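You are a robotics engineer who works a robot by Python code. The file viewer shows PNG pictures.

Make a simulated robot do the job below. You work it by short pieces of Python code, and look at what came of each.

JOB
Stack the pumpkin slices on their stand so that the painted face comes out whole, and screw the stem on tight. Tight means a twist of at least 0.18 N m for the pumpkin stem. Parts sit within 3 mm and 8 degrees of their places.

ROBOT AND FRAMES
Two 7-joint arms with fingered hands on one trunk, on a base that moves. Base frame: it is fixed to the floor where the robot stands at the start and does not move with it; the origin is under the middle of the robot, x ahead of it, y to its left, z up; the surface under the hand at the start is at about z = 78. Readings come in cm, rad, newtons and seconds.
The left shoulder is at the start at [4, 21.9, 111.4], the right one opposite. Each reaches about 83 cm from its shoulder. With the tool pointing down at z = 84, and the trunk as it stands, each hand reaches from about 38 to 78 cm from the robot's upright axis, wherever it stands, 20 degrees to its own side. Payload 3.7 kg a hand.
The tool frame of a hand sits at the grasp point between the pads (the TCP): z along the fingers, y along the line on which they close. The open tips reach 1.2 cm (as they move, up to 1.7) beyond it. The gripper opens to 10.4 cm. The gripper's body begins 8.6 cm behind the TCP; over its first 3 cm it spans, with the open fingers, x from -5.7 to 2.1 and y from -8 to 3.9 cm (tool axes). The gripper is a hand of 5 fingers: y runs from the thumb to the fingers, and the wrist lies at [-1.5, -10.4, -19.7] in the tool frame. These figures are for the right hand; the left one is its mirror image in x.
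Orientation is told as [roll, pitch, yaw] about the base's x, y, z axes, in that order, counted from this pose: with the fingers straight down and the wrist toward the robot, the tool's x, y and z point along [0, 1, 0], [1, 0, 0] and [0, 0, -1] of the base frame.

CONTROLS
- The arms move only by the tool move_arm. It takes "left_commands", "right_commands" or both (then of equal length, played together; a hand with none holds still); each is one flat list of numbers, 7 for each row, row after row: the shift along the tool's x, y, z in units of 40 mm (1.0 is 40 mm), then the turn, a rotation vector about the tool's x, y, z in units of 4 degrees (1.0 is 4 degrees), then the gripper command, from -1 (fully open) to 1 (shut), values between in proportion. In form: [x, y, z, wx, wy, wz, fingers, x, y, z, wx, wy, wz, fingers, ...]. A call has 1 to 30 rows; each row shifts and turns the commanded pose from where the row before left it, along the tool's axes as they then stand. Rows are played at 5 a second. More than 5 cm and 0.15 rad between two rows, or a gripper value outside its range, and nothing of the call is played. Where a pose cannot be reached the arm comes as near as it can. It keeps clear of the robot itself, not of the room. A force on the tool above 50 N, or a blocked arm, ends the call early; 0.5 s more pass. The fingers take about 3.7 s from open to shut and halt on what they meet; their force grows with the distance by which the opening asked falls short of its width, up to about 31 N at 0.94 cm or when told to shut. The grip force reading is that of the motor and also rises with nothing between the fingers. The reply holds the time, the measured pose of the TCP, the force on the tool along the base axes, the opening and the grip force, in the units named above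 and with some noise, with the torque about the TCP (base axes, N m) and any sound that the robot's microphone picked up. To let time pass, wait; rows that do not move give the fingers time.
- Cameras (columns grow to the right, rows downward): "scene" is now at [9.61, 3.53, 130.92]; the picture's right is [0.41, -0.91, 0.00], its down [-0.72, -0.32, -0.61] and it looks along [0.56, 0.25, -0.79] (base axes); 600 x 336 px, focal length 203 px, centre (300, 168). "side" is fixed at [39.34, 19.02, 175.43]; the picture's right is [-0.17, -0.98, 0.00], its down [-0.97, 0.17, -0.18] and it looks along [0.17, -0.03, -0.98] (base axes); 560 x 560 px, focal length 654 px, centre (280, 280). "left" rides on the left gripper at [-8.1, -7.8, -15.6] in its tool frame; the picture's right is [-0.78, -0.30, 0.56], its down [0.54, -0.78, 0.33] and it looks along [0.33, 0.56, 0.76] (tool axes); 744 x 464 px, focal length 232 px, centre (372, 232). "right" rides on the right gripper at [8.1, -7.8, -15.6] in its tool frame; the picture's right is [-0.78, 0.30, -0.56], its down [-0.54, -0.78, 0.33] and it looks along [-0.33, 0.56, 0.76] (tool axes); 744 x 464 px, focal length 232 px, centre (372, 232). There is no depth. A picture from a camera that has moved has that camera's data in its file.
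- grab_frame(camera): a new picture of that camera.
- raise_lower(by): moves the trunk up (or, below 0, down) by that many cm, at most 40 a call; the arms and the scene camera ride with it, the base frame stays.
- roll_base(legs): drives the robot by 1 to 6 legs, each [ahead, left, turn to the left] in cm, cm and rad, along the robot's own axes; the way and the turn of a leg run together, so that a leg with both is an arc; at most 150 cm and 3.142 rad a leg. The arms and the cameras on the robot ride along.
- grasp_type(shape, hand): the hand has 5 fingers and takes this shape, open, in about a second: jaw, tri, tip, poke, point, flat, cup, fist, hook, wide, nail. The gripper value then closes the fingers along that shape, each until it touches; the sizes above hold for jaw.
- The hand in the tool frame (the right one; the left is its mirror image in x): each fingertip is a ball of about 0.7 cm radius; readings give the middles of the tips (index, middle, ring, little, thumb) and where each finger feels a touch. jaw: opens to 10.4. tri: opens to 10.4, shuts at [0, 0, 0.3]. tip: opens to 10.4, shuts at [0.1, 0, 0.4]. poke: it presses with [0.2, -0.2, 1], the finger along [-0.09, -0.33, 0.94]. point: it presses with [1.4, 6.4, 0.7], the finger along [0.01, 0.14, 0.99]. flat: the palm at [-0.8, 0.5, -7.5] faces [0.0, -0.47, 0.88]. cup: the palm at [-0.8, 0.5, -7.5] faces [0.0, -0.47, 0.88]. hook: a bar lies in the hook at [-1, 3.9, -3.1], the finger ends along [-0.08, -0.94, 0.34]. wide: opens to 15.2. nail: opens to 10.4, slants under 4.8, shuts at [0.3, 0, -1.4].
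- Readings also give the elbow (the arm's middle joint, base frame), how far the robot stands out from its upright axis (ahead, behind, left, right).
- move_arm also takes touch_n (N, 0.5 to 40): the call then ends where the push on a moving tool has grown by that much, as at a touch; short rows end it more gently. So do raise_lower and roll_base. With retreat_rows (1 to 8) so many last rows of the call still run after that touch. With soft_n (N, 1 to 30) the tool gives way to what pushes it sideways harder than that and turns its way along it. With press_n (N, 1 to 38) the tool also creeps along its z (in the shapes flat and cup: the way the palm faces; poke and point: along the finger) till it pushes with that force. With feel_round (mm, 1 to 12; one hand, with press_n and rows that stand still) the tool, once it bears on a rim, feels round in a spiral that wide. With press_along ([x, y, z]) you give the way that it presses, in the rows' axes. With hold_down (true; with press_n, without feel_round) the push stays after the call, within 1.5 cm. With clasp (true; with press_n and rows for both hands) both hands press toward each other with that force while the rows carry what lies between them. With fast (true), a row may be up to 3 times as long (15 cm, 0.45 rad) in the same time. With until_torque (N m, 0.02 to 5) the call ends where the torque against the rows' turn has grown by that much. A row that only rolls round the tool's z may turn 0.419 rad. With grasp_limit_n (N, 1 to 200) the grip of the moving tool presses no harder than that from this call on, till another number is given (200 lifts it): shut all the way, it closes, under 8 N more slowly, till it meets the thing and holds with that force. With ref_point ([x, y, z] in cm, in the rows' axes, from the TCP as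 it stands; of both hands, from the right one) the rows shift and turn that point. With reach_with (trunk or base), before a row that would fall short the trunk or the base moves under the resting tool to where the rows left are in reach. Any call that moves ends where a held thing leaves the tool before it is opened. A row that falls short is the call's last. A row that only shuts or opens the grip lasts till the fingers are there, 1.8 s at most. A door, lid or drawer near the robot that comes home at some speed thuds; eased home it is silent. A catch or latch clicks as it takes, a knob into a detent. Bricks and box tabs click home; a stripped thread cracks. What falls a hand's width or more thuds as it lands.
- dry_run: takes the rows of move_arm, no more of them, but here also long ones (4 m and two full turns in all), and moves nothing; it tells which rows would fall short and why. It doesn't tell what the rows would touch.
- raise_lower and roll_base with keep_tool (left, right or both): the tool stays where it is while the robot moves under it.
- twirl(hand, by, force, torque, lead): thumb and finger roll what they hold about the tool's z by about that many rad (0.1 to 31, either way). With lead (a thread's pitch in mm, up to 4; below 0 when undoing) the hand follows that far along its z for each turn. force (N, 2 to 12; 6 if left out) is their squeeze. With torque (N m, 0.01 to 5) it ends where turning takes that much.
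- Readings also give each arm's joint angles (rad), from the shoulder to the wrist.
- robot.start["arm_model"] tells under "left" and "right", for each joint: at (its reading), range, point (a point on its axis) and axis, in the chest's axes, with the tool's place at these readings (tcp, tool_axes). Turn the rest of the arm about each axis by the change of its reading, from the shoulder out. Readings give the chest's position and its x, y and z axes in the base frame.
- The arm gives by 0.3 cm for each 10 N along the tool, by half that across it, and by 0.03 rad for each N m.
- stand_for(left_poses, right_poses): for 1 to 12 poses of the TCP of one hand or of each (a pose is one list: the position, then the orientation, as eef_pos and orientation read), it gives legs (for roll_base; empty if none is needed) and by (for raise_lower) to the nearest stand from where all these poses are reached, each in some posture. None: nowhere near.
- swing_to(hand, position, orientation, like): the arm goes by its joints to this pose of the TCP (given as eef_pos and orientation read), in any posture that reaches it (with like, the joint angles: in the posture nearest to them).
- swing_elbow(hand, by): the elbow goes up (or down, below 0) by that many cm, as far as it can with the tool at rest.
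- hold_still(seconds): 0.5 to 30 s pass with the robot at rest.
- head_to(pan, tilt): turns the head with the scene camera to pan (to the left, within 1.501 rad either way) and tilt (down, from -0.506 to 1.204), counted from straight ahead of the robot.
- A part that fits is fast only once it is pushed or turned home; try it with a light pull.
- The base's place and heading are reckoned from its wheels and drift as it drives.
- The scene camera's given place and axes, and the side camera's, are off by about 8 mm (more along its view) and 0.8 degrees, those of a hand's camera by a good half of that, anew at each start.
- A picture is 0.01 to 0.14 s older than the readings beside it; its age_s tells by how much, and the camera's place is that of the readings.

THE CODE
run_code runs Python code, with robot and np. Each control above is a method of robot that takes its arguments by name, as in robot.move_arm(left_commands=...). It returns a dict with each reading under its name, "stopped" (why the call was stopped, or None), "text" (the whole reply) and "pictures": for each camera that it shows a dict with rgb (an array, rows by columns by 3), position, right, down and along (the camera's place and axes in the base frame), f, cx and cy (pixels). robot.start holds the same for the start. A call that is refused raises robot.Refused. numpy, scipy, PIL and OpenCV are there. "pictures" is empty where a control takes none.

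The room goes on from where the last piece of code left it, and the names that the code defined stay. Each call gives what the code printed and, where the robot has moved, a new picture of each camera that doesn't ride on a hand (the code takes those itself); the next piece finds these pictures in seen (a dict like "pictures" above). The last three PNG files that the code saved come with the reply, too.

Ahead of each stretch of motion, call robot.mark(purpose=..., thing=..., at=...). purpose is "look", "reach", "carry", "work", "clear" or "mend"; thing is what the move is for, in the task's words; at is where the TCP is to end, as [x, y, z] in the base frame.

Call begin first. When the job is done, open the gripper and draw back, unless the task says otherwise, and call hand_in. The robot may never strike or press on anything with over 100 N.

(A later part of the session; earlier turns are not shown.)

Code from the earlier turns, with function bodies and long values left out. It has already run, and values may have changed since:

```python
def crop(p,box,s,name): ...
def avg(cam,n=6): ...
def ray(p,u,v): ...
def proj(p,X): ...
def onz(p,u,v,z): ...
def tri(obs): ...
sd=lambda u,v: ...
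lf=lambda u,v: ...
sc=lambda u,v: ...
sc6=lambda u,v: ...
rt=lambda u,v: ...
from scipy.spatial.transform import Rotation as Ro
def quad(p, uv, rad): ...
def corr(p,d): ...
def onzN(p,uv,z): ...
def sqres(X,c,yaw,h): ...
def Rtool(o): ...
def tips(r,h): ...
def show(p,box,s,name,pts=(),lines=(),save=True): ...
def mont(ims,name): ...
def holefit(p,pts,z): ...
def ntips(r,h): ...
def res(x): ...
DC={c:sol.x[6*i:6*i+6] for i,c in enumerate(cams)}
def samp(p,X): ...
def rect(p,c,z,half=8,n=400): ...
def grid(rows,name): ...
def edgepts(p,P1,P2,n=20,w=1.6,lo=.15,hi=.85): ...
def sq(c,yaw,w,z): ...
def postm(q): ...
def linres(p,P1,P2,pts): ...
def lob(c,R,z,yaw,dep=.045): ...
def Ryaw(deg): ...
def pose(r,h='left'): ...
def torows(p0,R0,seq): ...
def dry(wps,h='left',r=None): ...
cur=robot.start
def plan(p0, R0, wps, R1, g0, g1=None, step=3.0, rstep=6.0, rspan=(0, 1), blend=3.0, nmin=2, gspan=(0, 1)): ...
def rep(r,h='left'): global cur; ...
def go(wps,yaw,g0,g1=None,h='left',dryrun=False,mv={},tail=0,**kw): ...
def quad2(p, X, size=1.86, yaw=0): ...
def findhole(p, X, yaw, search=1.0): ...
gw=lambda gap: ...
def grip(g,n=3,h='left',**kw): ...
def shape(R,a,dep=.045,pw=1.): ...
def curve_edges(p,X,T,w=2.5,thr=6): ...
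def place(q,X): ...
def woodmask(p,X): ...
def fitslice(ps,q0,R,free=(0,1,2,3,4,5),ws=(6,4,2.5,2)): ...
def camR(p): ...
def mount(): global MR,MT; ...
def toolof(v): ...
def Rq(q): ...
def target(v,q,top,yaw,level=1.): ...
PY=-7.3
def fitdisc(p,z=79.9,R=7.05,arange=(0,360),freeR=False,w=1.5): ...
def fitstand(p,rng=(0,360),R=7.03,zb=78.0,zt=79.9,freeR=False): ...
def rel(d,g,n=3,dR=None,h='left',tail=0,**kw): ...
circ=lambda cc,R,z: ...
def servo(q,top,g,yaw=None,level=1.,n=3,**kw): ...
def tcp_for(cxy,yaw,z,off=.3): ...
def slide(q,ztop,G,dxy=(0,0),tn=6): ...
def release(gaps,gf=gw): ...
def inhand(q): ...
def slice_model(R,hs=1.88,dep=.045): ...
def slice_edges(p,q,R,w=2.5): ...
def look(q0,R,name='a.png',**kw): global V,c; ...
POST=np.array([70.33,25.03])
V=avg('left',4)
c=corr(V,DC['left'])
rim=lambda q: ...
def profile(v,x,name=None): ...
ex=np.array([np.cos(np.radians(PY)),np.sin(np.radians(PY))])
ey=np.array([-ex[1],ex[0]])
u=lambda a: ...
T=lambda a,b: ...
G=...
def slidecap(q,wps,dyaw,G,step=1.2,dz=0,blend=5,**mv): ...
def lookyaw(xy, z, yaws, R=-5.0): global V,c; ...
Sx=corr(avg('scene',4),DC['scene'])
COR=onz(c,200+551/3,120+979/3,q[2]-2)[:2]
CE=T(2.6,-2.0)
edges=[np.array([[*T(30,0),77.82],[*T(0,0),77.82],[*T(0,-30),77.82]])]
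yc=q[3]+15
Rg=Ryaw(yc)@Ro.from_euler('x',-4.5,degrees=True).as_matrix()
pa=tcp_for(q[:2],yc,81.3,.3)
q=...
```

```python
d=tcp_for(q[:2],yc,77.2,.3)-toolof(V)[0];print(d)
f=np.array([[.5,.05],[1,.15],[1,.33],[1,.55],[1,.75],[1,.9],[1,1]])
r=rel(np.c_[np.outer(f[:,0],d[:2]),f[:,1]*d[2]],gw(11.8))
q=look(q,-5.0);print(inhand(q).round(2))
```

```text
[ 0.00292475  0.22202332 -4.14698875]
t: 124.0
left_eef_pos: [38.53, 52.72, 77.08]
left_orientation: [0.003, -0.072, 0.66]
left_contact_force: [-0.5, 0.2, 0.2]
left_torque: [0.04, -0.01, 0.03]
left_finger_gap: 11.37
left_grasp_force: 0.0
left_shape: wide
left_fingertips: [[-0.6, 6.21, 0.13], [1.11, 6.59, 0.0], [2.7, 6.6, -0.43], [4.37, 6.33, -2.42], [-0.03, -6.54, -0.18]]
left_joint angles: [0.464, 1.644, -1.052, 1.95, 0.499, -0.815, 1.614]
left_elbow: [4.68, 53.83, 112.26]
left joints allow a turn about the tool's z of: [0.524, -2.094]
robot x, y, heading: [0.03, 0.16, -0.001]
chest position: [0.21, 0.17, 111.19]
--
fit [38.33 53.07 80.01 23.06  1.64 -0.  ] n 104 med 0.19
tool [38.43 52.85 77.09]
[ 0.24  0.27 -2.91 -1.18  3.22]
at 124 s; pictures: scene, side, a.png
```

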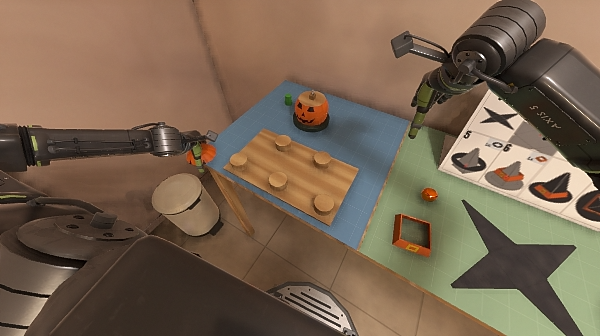

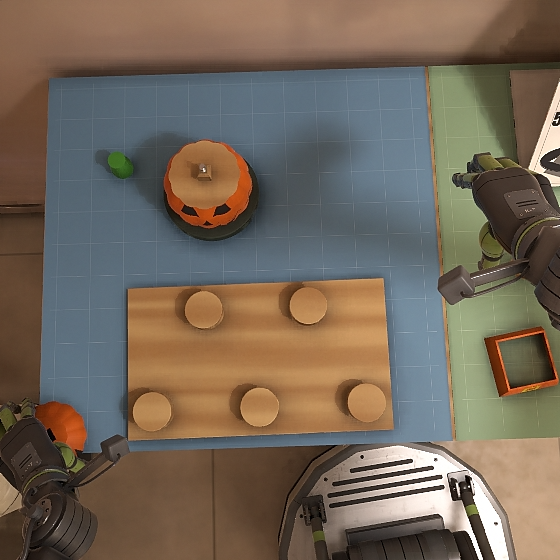

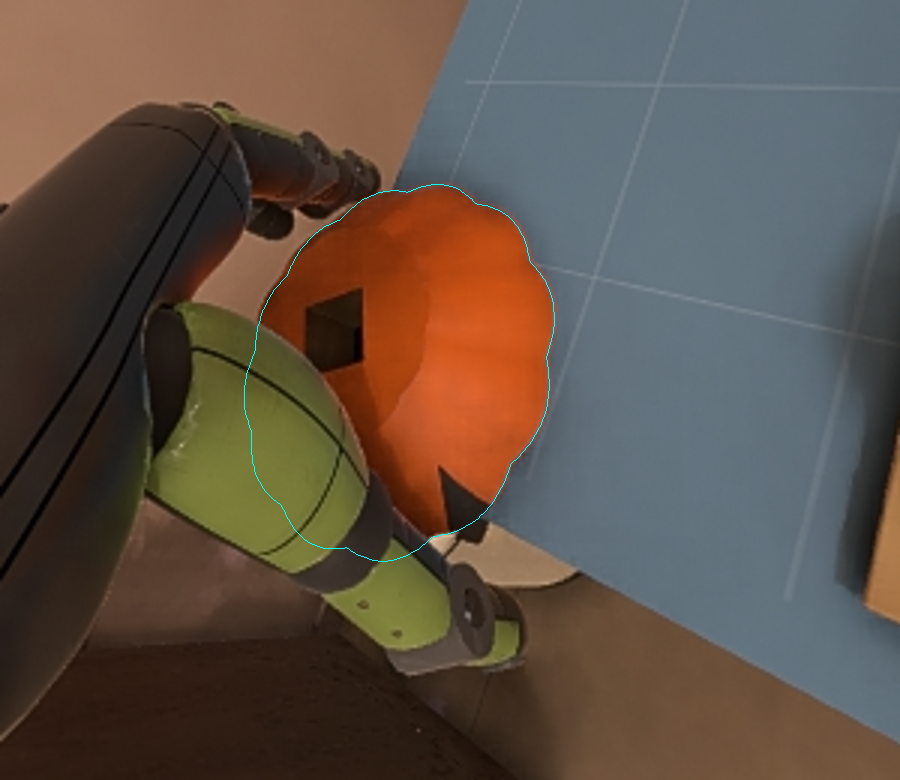

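```python
G=gw(8.0)
rows=[]
for i,g in enumerate((11.0,10.4,9.9,9.4,9.0,8.5,8.0,8.0)): rows+=[0,0,-.03*(i==0),0,0,0,gw(g)]
r=robot.move_arm(left_commands=rows,grasp_limit_n=4.5);rep(r)
q=look(q,-5.0);print(inhand(q).round(2))
profile(V,0).save('b.png')
```

```text
t: 127.1
left_eef_pos: [38.65, 52.81, 77.43]
left_orientation: [0.003, -0.076, 0.661]
left_contact_force: [-0.7, 0.2, 1.4]
left_mean force: [-0.06, 0.1, 0.47]
left_torque: [0.03, -0.04, 0.03]
left_finger_gap: 9.44
left_grasp_force: 3.9
left_shape: wide
left_fingertips: [[-0.58, 5.62, 0.4], [1.12, 5.17, 0.36], [2.69, 4.97, 0.07], [4.16, 4.71, -1.57], [0.03, -5.44, 0.34]]
left_touch: [[-0.66, 4.83, -0.29], [1.04, 4.96, -0.13], [2.56, 4.49, -0.22], -, [-0.08, -4.58, -1.05]]
left_joint angles: [0.466, 1.649, -1.049, 1.955, 0.504, -0.817, 1.613]
left_elbow: [4.39, 53.83, 112.25]
left joints allow a turn about the tool's z of: [0.524, -2.094]
robot x, y, heading: [0.03, 0.16, -0.001]
chest position: [0.18, 0.16, 111.19]
--
fit [38.6  52.97 80.21 23.57  2.07  0.2 ] n 101 med 0.12
tool [38.53 52.7  77.53]
[ 0.18  0.43 -2.65 -1.65  3.28]
at 127 s; pictures: scene, side, a.png, b.png
```

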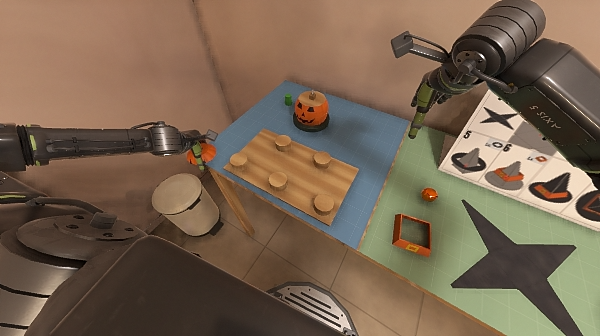

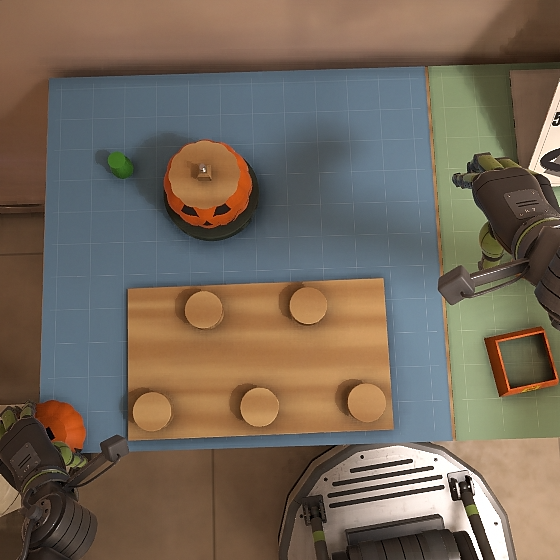

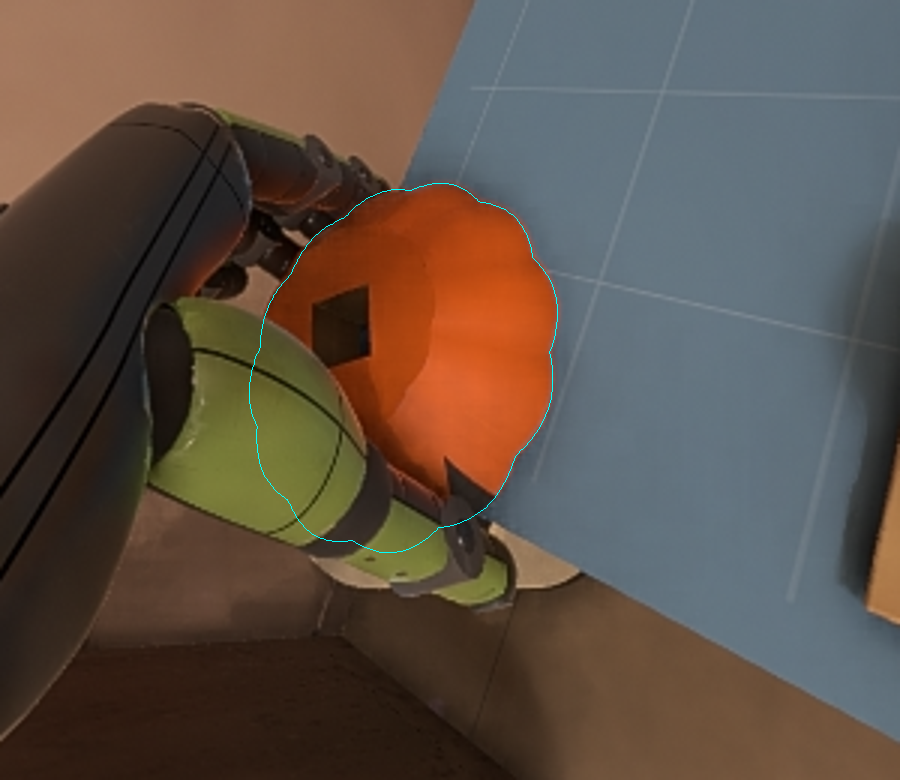

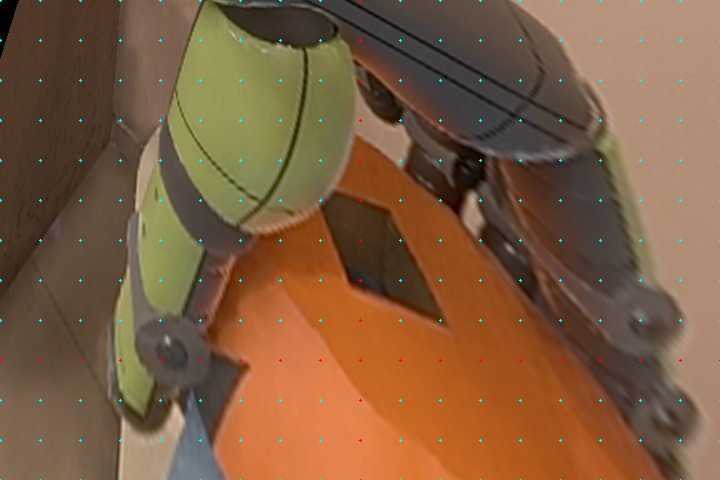

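```python
robot.mark(purpose='carry',thing='top pumpkin slice',at=[70.4,25,88.6])
Vp=V;h0=inhand(q);p,R=pose(cur);dd=T(10,-6)-q[:2]
wps=[p+[0,0,3.6],p+[dd[0],dd[1],4.2]]
r=go(wps,R,G,step=1.0,blend=1.3)
q=look([*(q[:3]+[dd[0],dd[1],4.1]),*q[3:]],-5.0);print(h0.round(2),inhand(q).round(2))
df=np.clip(128+2*(V['rgb'].astype(int)-Vp['rgb']),0,255).astype(np.uint8);crop(df,(240,160,540,420),3,'b.png')
```

```text
t: 130.3
left_eef_pos: [45.38, 47.84, 81.42]
left_orientation: [0.001, -0.074, 0.658]
left_contact_force: [0.5, 0.0, 0.2]
left_torque: [0.01, 0.01, 0.01]
left_finger_gap: 9.21
left_grasp_force: 4.5
left_shape: wide
left_fingertips: [[-0.61, 5.53, 0.45], [1.12, 5.17, 0.36], [2.7, 4.74, 0.0], [4.16, 4.71, -1.57], [0.06, -5.35, 0.35]]
left_touch: [[-0.64, 4.95, -0.2], [1.0, 4.9, -0.33], -, -, [-0.09, -4.62, -1.1]]
left_joint angles: [0.599, 1.417, -0.871, 1.925, 0.63, -1.14, 1.377]
left_elbow: [8.92, 53.31, 106.39]
left joints allow a turn about the tool's z of: [0.698, -2.094]
robot x, y, heading: [0.03, 0.16, -0.001]
chest position: [0.25, 0.16, 111.19]
--
fit [45.4  47.99 84.15 23.18  2.16  2.81] n 83 med 0.1
tool [45.28 47.8  81.44]
[ 0.18  0.43 -2.65 -1.65  3.28] [ 0.08  0.41 -2.69 -3.3   5.18]
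at 130 s; pictures: scene, side, a.png, b.png
```

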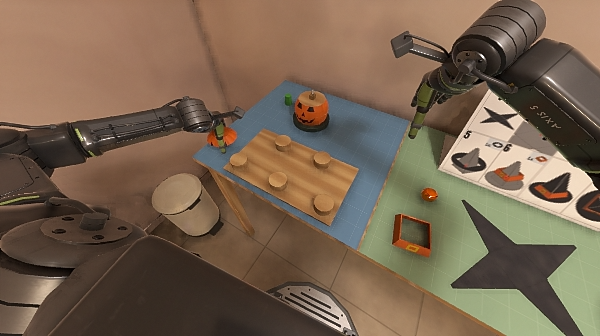

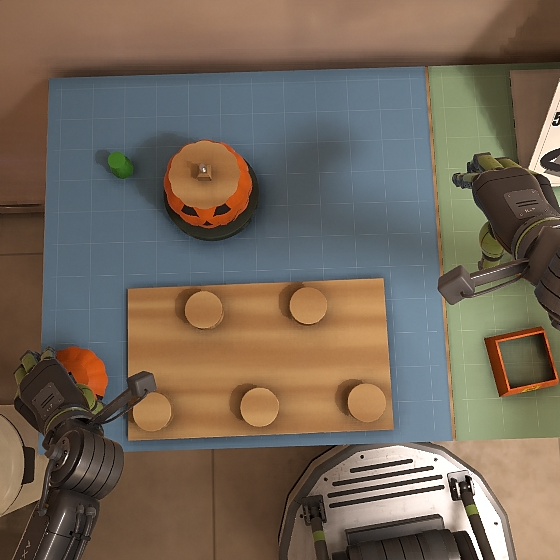

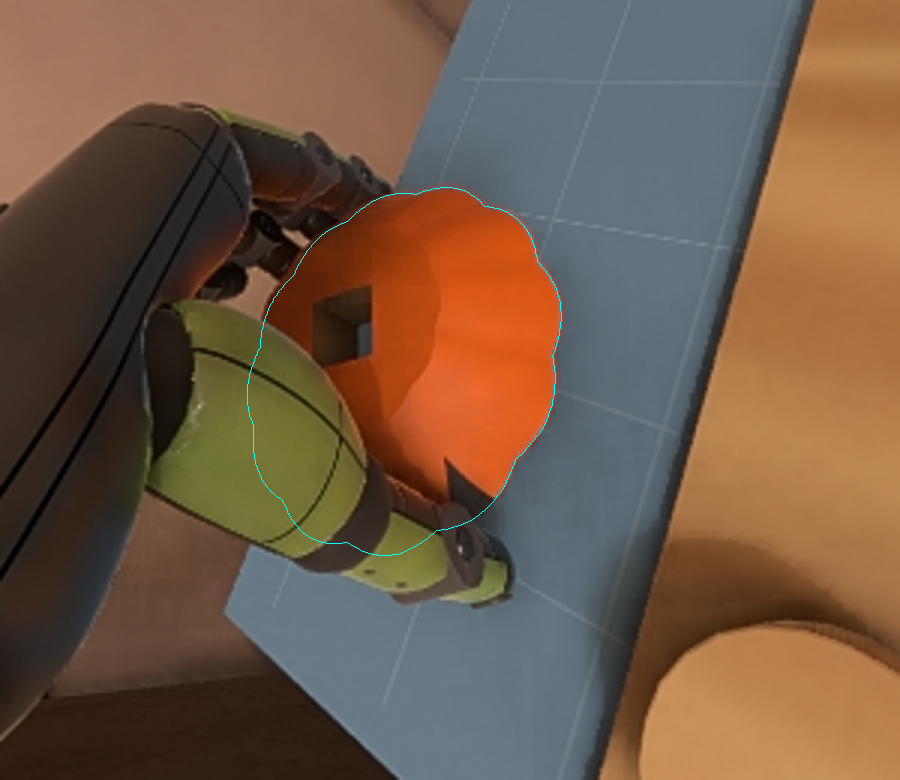

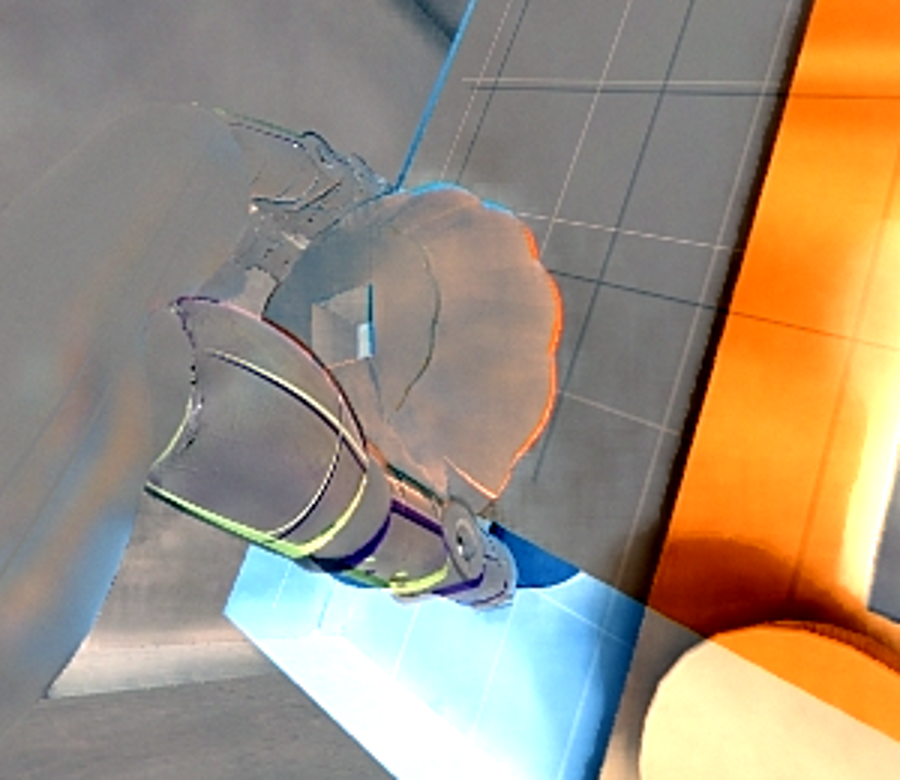

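```python
Vp=V;h0=inhand(q)
pt,Rt=target(V,q,[57,42,85.2],8,.8)
r=go([pt],Rt,G,step=1.4)
q=look([57,42,85.2,8,0,0],-5.0);print(h0.round(2),inhand(q).round(2))
df=np.clip(128+2*(V['rgb'].astype(int)-Vp['rgb']),0,255).astype(np.uint8);crop(df,(240,160,540,420),3,'b.png')
```

```text
t: 133.3
left_eef_pos: [57.05, 41.57, 82.62]
left_orientation: [-0.043, -0.089, 0.4]
left_contact_force: [0.4, -0.7, -1.0]
left_torque: [-0.01, 0.02, 0.0]
left_finger_gap: 9.21
left_grasp_force: 4.9
left_shape: wide
left_fingertips: [[-0.61, 5.53, 0.45], [1.12, 5.17, 0.36], [2.7, 4.74, 0.0], [4.16, 4.71, -1.57], [0.06, -5.35, 0.35]]
left_touch: [[-0.64, 4.88, -0.21], [0.88, 4.84, -0.3], -, -, [-0.11, -4.61, -1.04]]
left_joint angles: [0.84, 1.072, -0.887, 1.611, 0.691, -1.089, 0.962]
left_elbow: [17.18, 48.95, 101.34]
left joints allow a turn about the tool's z of: [1.92, -2.094]
robot x, y, heading: [0.03, 0.16, -0.001]
chest position: [0.31, 0.19, 111.28]
--
fit [57.03 41.84 85.31  7.9   1.32  0.28] n 95 med 0.19
tool [56.95 41.6  82.58]
[ 0.08  0.41 -2.69 -3.3   5.18] [ 0.07  0.41 -2.71 -3.78  4.76]
at 133 s; pictures: scene, side, a.png, b.png
```

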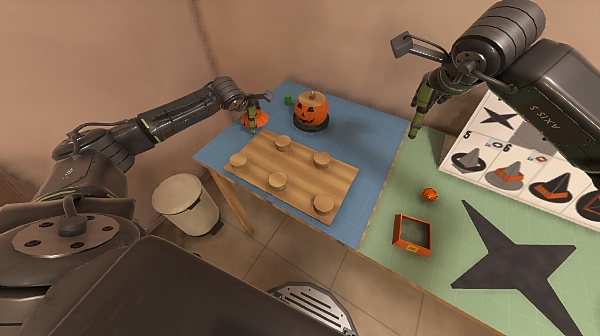

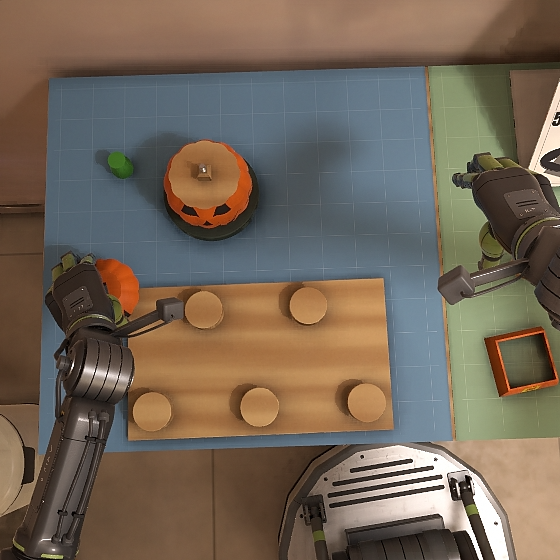

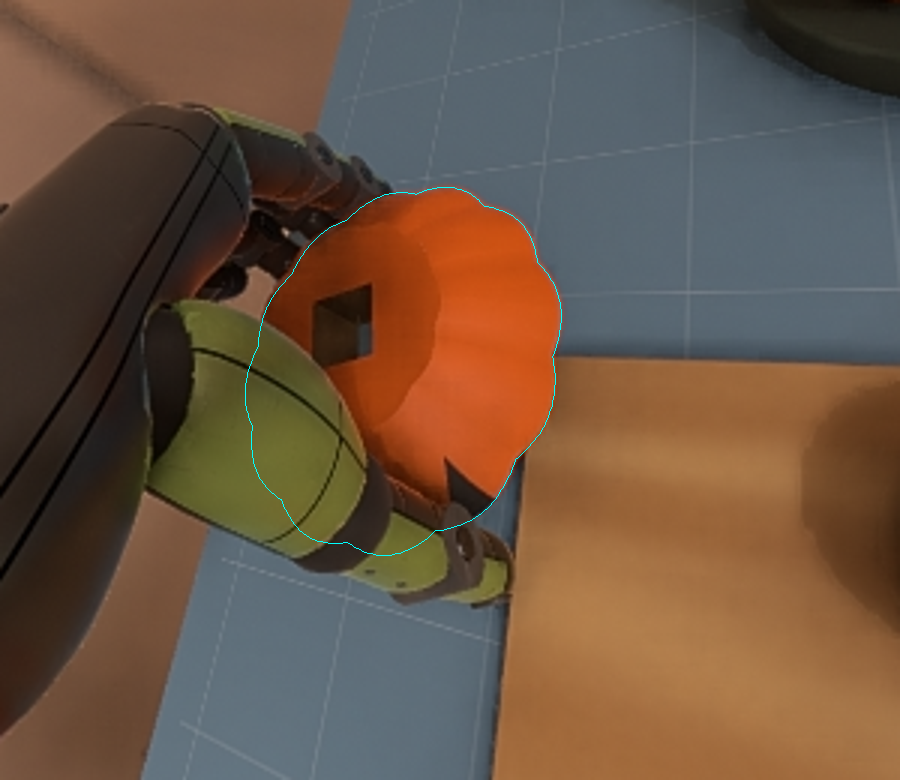

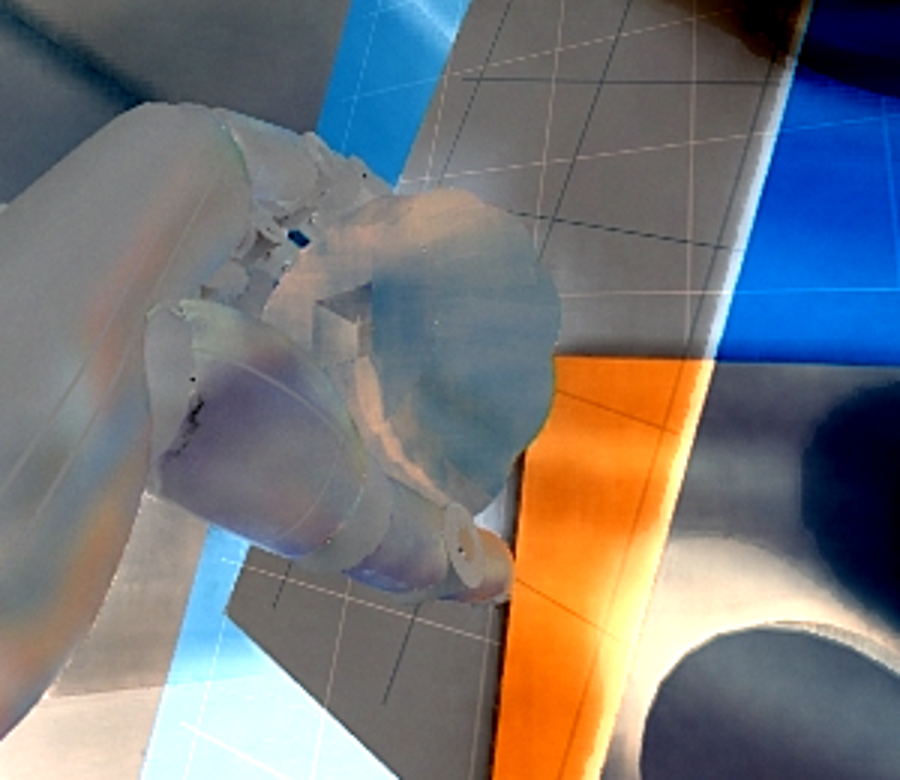

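```python
p,R=toolof(V);HT_=R.T@(q[:3]-p);HR_=R.T@Rq(q)
def held():
    p,R=toolof(V);e=Ro.from_matrix(R@HR_).as_euler('zyx',degrees=True);return np.array([*(p+R@HT_),e[0],e[2],e[1]])
def snap():
    global V,c
    V=avg('left',3);c=corr(V,DC['left'])
qm=q.copy();qm[4]-=.7
pt,Rt=target(V,qm,[*POST,94.1],PY);print(pt)
wps=[[61,37,92.4],[68,27.8,92.5],pt];kw=dict(blend=[5,2],step=1.6)
t=go(wps,Rt,G,dryrun=True,**kw);print(t)
if 'every row' in t[1]:
    r=go(wps,Rt,G,**kw)
    snap();qh=held();print('held',qh.round(2))
    q=look(qh,-5.0,ws=(2,2));print(inhand(q).round(2))
    qb=fitstand(c,(170,320),R=7.15)
    Sx=corr(avg('scene',4),DC['scene']);Rx=corr(avg('right',3),DC['right']);Dx=corr(avg('side',3),DC['side'])
    show(Sx,(275,55,355,135),10,'b.png',lines=[rim(qh)]);show(Rx,(40,0,260,140),5,'c.png',lines=[rim(qh)])
```

```text
[70.19449548 24.78778243 91.37328657]
(19, 'every row is in reach\nleft fingertips at the last pose, as now bent (base frame): [[75.7, 25.1, 91.5], [75.1, 26.8, 91.3], [74.5, 28.3, 91.6], [74.2, 29.9, 93.0], [64.8, 24.2, 90.6]]')
t: 137.6
left_eef_pos: [70.11, 25.04, 91.47]
left_orientation: [-0.058, -0.088, 0.138]
left_contact_force: [-0.3, -0.7, -0.3]
left_torque: [-0.01, 0.02, 0.02]
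left_finger_gap: 9.21
left_grasp_force: 4.7
left_shape: wide
left_fingertips: [[-0.61, 5.53, 0.45], [1.12, 5.17, 0.36], [2.7, 4.74, 0.0], [4.16, 4.71, -1.57], [0.06, -5.35, 0.35]]
left_touch: [[-0.64, 4.79, -0.22], [0.89, 4.95, -0.31], -, -, [-0.04, -4.6, -1.11]]
left_joint angles: [1.243, 0.534, -0.944, 1.136, 0.745, -1.192, 0.621]
left_elbow: [31.21, 36.69, 103.48]
left joints allow a turn about the tool's z of: [1.047, -1.222]
robot x, y, heading: [0.03, 0.16, -0.001]
chest position: [0.4, 0.0, 111.27]
--
held [70.2  25.37 94.3  -7.22  0.46 -0.29]
fit [70.23 25.39 94.25 -7.25  0.2  -0.88] n 119 med 0.18
tool [70.07 25.12 91.57]
[ 0.09  0.43 -2.66 -3.45  4.21]
stand [70.33 25.08  7.15] 75 0.3
at 138 s; pictures: scene, side, a.png, b.png, c.png
```

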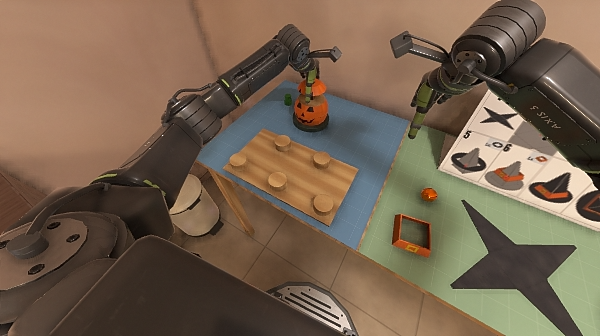

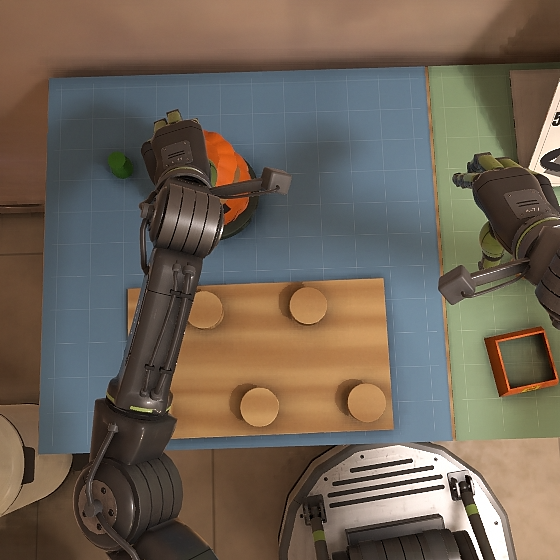

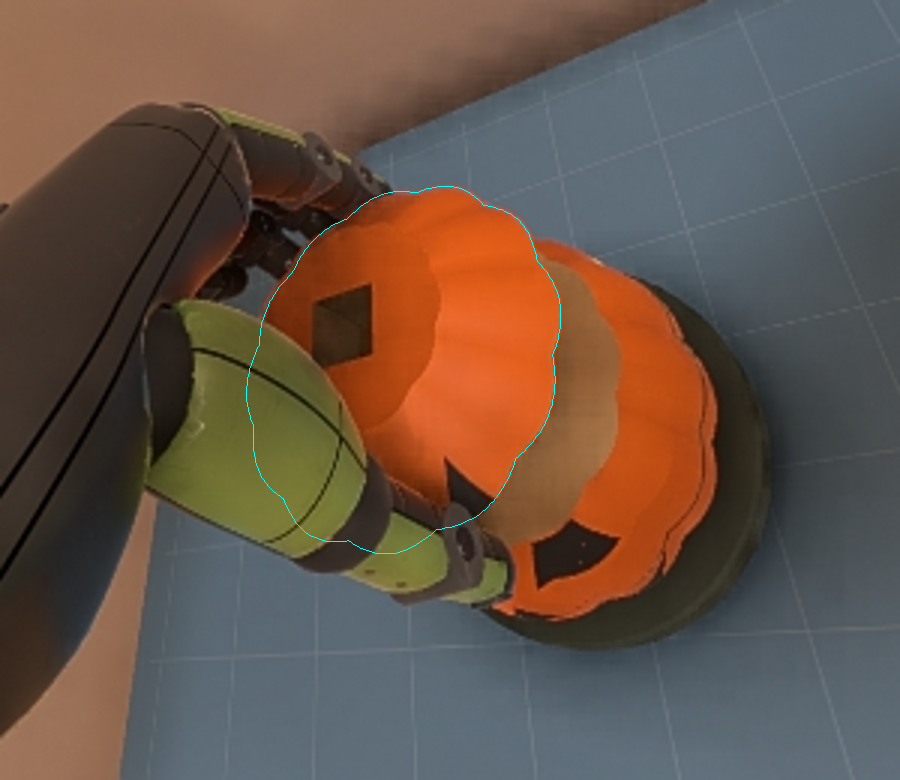

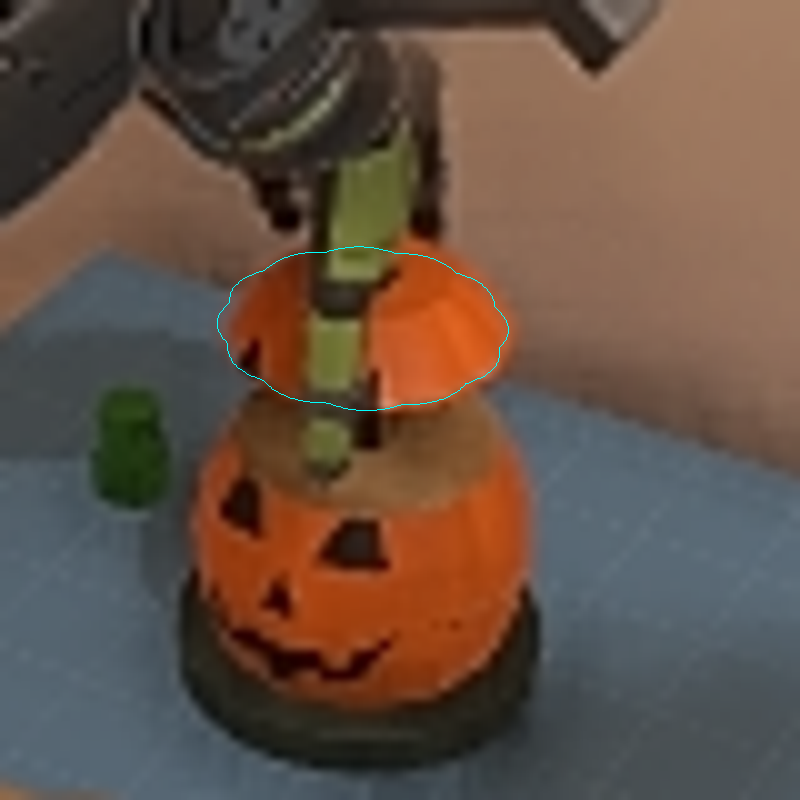

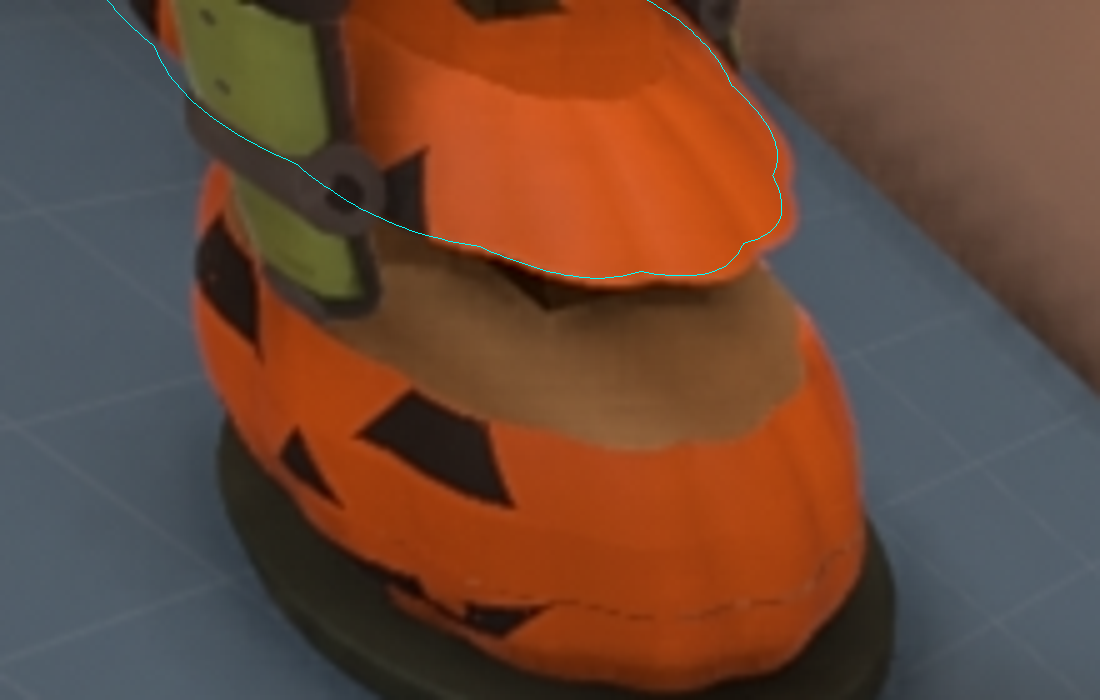

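```python
qm=(q+qh)/2
POST=np.array([70.32,25.07])
r=servo(qm,[*POST,92.0],G,level=.6,n=4,touch_n=3)
snap();qh=held();print('held',qh.round(2))
q=look(qh,-5.0,ws=(2,2));print(inhand(q).round(2))
show(c,(330,245,380,295),12,'b.png',lines=[circ(POST,.3,91.4)])
```

```text
d [ 0.09 -0.32 -2.27]
t: 139.0
left_eef_pos: [70.34, 24.68, 89.04]
left_orientation: [-0.061, -0.077, 0.137]
left_contact_force: [-0.1, -0.4, -0.4]
left_torque: [0.0, 0.0, 0.03]
left_finger_gap: 9.2
left_grasp_force: 4.5
left_shape: wide
left_fingertips: [[-0.61, 5.53, 0.45], [1.12, 5.17, 0.36], [2.7, 4.74, 0.0], [4.16, 4.71, -1.57], [0.06, -5.35, 0.35]]
left_touch: [[-0.63, 4.84, -0.17], [0.89, 4.83, -0.27], -, -, [-0.05, -4.72, -0.92]]
left_joint angles: [1.21, 0.518, -0.948, 1.11, 0.73, -1.157, 0.627]
left_elbow: [31.23, 36.16, 102.15]
left joints allow a turn about the tool's z of: [1.047, -1.222]
robot x, y, heading: [0.03, 0.16, -0.001]
chest position: [0.39, 0.0, 111.27]
--
held [70.39 24.87 91.8  -7.21  0.26  0.37]
fit [70.39 24.89 91.77 -7.31  0.21 -0.14] n 113 med 0.13
tool [70.23 24.61 89.08]
[ 0.09  0.41 -2.67 -3.67  4.25]
at 139 s; pictures: scene, side, a.png, b.png
```

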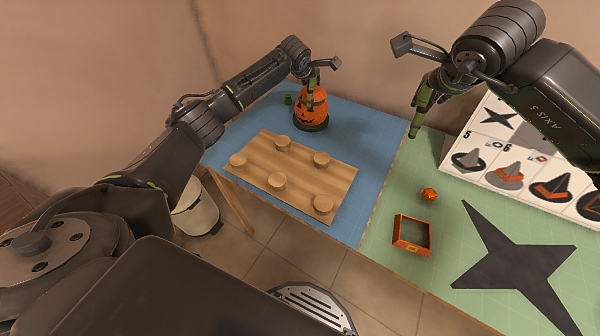

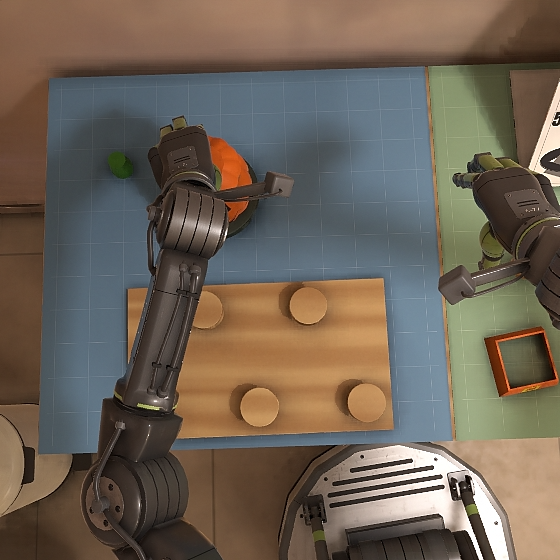

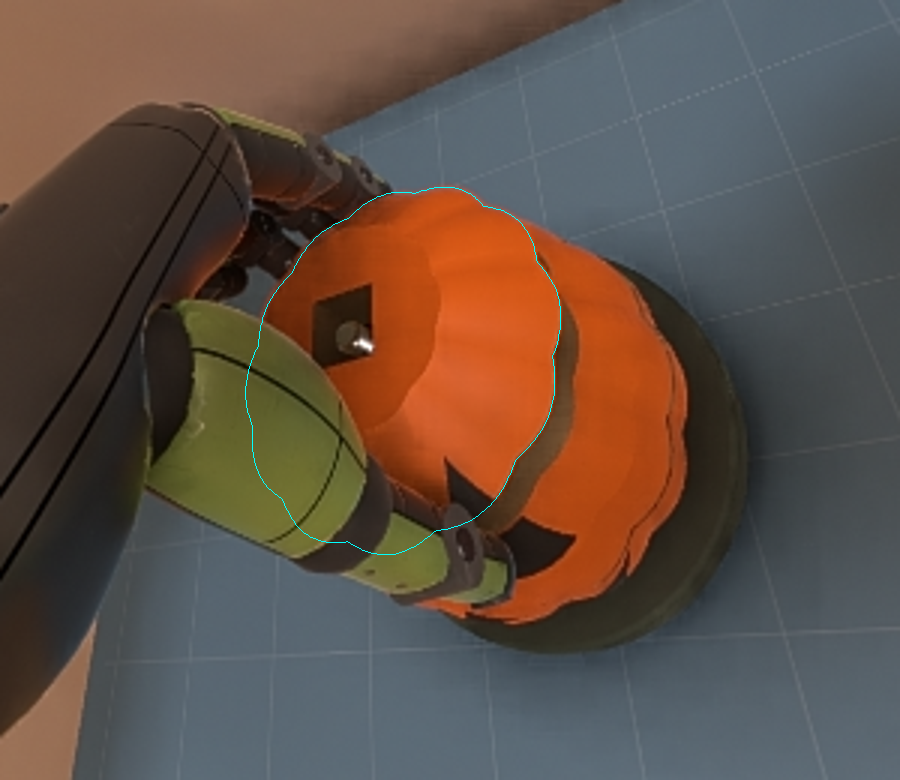

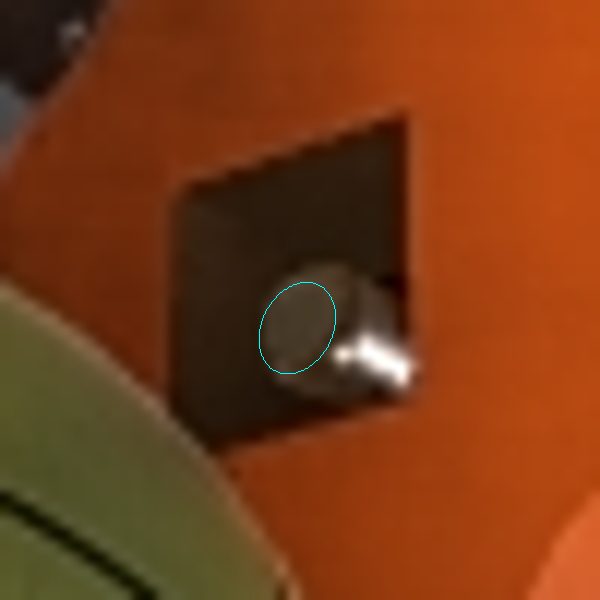

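```python
r=rel([[-.04,.1,0],[-.05,.15,-.1],[-.05,.15,-.25],[-.05,.15,-.4],[-.05,.15,-.55],[-.05,.15,-.7],[-.05,.15,-.85]],G,touch_n=3)
snap();qh=held();print('held',qh.round(2))
q=look(qh,-5.0,ws=(3,2));print(inhand(q).round(2))
show(c,(330,245,380,295),12,'b.png',lines=[circ(POST,.3,91.4)])
```

```text
t: 141.1
left_eef_pos: [70.3, 24.8, 88.62]
left_orientation: [-0.061, -0.076, 0.137]
left_contact_force: [-0.9, -0.4, 0.5]
left_torque: [0.0, 0.04, 0.04]
left_finger_gap: 9.29
left_grasp_force: 4.6
left_shape: wide
left_fingertips: [[-0.61, 5.53, 0.45], [1.12, 5.17, 0.36], [2.7, 4.74, 0.0], [4.16, 4.71, -1.57], [0.0, -5.48, 0.35]]
left_touch: [[-0.58, 4.75, 0.01], [0.97, 4.77, 0.34], -, -, [-0.06, -4.8, -0.32]]
left_joint angles: [1.201, 0.52, -0.946, 1.11, 0.728, -1.15, 0.625]
left_elbow: [30.61, 36.19, 101.96]
left joints allow a turn about the tool's z of: [1.047, -1.222]
robot x, y, heading: [0.03, 0.16, -0.001]
chest position: [0.38, 0.0, 111.27]
stopped in row 7 (left hand): the force on the tool changed by as much as was asked; the commanded pose now lies on the row's line, as far along as the tool got
--
held [70.34 25.06 91.46 -7.22  0.18  0.39]
fit [70.37 24.92 91.33 -7.07  4.42  1.47] n 105 med 0.12
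tool [70.18 24.8  88.74]
[-0.06  0.4  -2.57 -8.1   5.24]
at 141 s; pictures: scene, side, a.png, b.png
```

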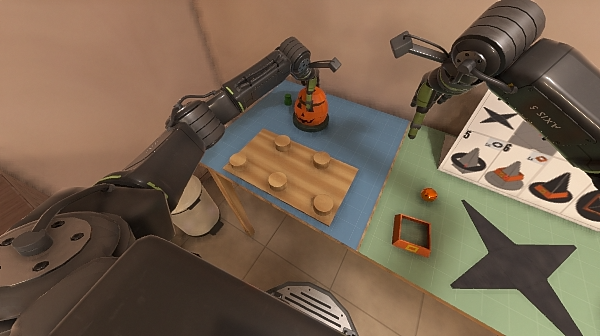

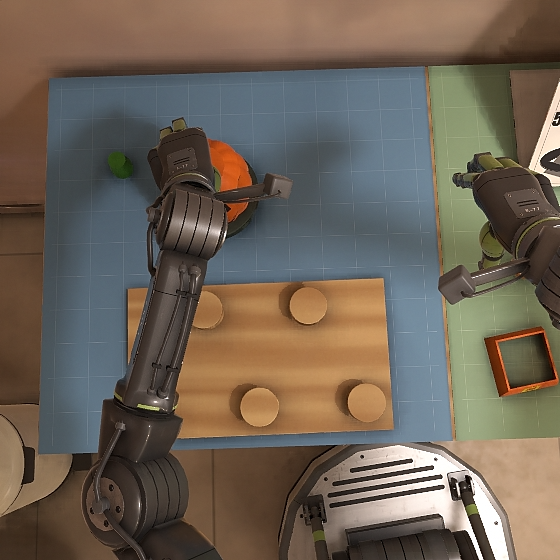

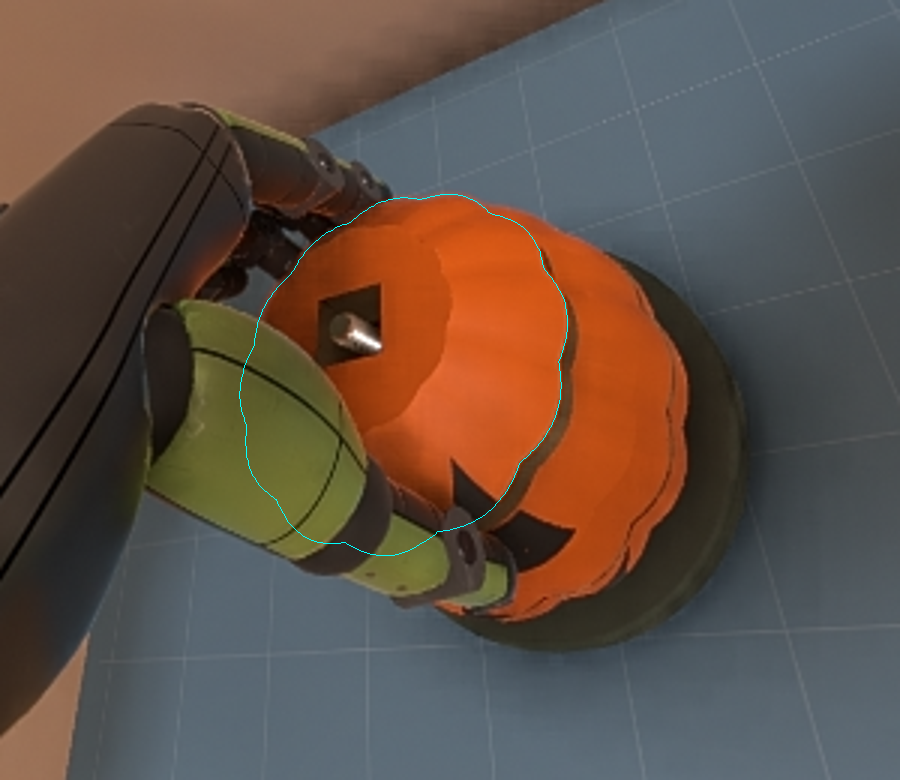

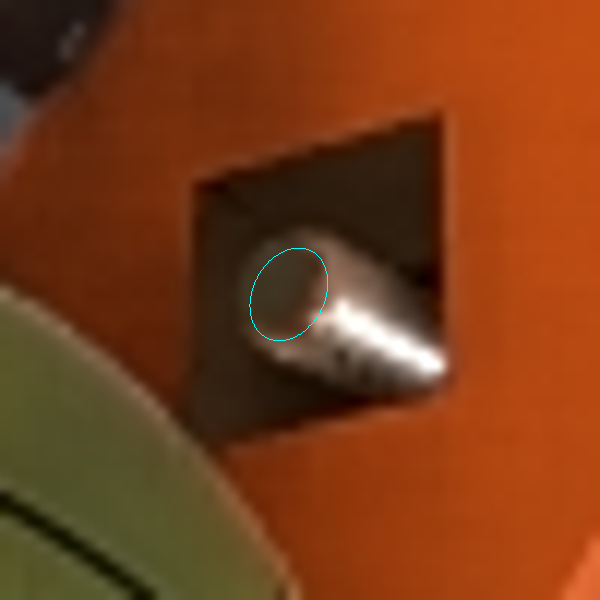

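```python
robot.mark(purpose='clear',thing='top pumpkin slice',at=[70.3,25,94])
p,R=toolof(V);piv=np.array([70.32,25.07,89.33]);seq=[]
for a,g in [(-1.5,8.0),(-3.3,8.0),(-3.5,9.7),(-3.5,10.6),(-3.5,11.8)]:
    D=Ro.from_euler('xy',[a,a*.25],degrees=True).as_matrix();seq.append((piv+D@(p-piv),D@R,gw(g)))
r=robot.move_arm(left_commands=torows(p,R,seq));rep(r)
snap()
show(c,(240,160,540,420),3,'a.png',lines=[sq(POST,np.radians(PY),1.88,89.95)])
Rx=corr(avg('right',3),DC['right']);show(Rx,(40,0,260,170),5,'c.png')
```

```text
t: 143.3
left_eef_pos: [70.27, 24.81, 88.54]
left_orientation: [-0.121, -0.09, 0.142]
left_contact_force: [-0.2, 0.1, -0.4]
left_mean force: [-0.08, -0.3, 0.26]
left_torque: [0.0, 0.02, -0.01]
left_finger_gap: 11.25
left_grasp_force: 0.0
left_shape: wide
left_fingertips: [[-0.56, 6.42, 0.01], [1.15, 6.59, -0.07], [2.67, 6.6, -0.36], [4.33, 6.19, -2.35], [0.01, -6.68, -0.23]]
left_joint angles: [1.173, 0.543, -0.916, 1.131, 0.756, -1.112, 0.632]
left_elbow: [30.27, 37.19, 101.49]
left joints allow a turn about the tool's z of: [1.047, -1.222]
robot x, y, heading: [0.03, 0.16, -0.001]
chest position: [0.39, 0.0, 111.27]
--
at 143 s; pictures: scene, side, a.png, c.png
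```

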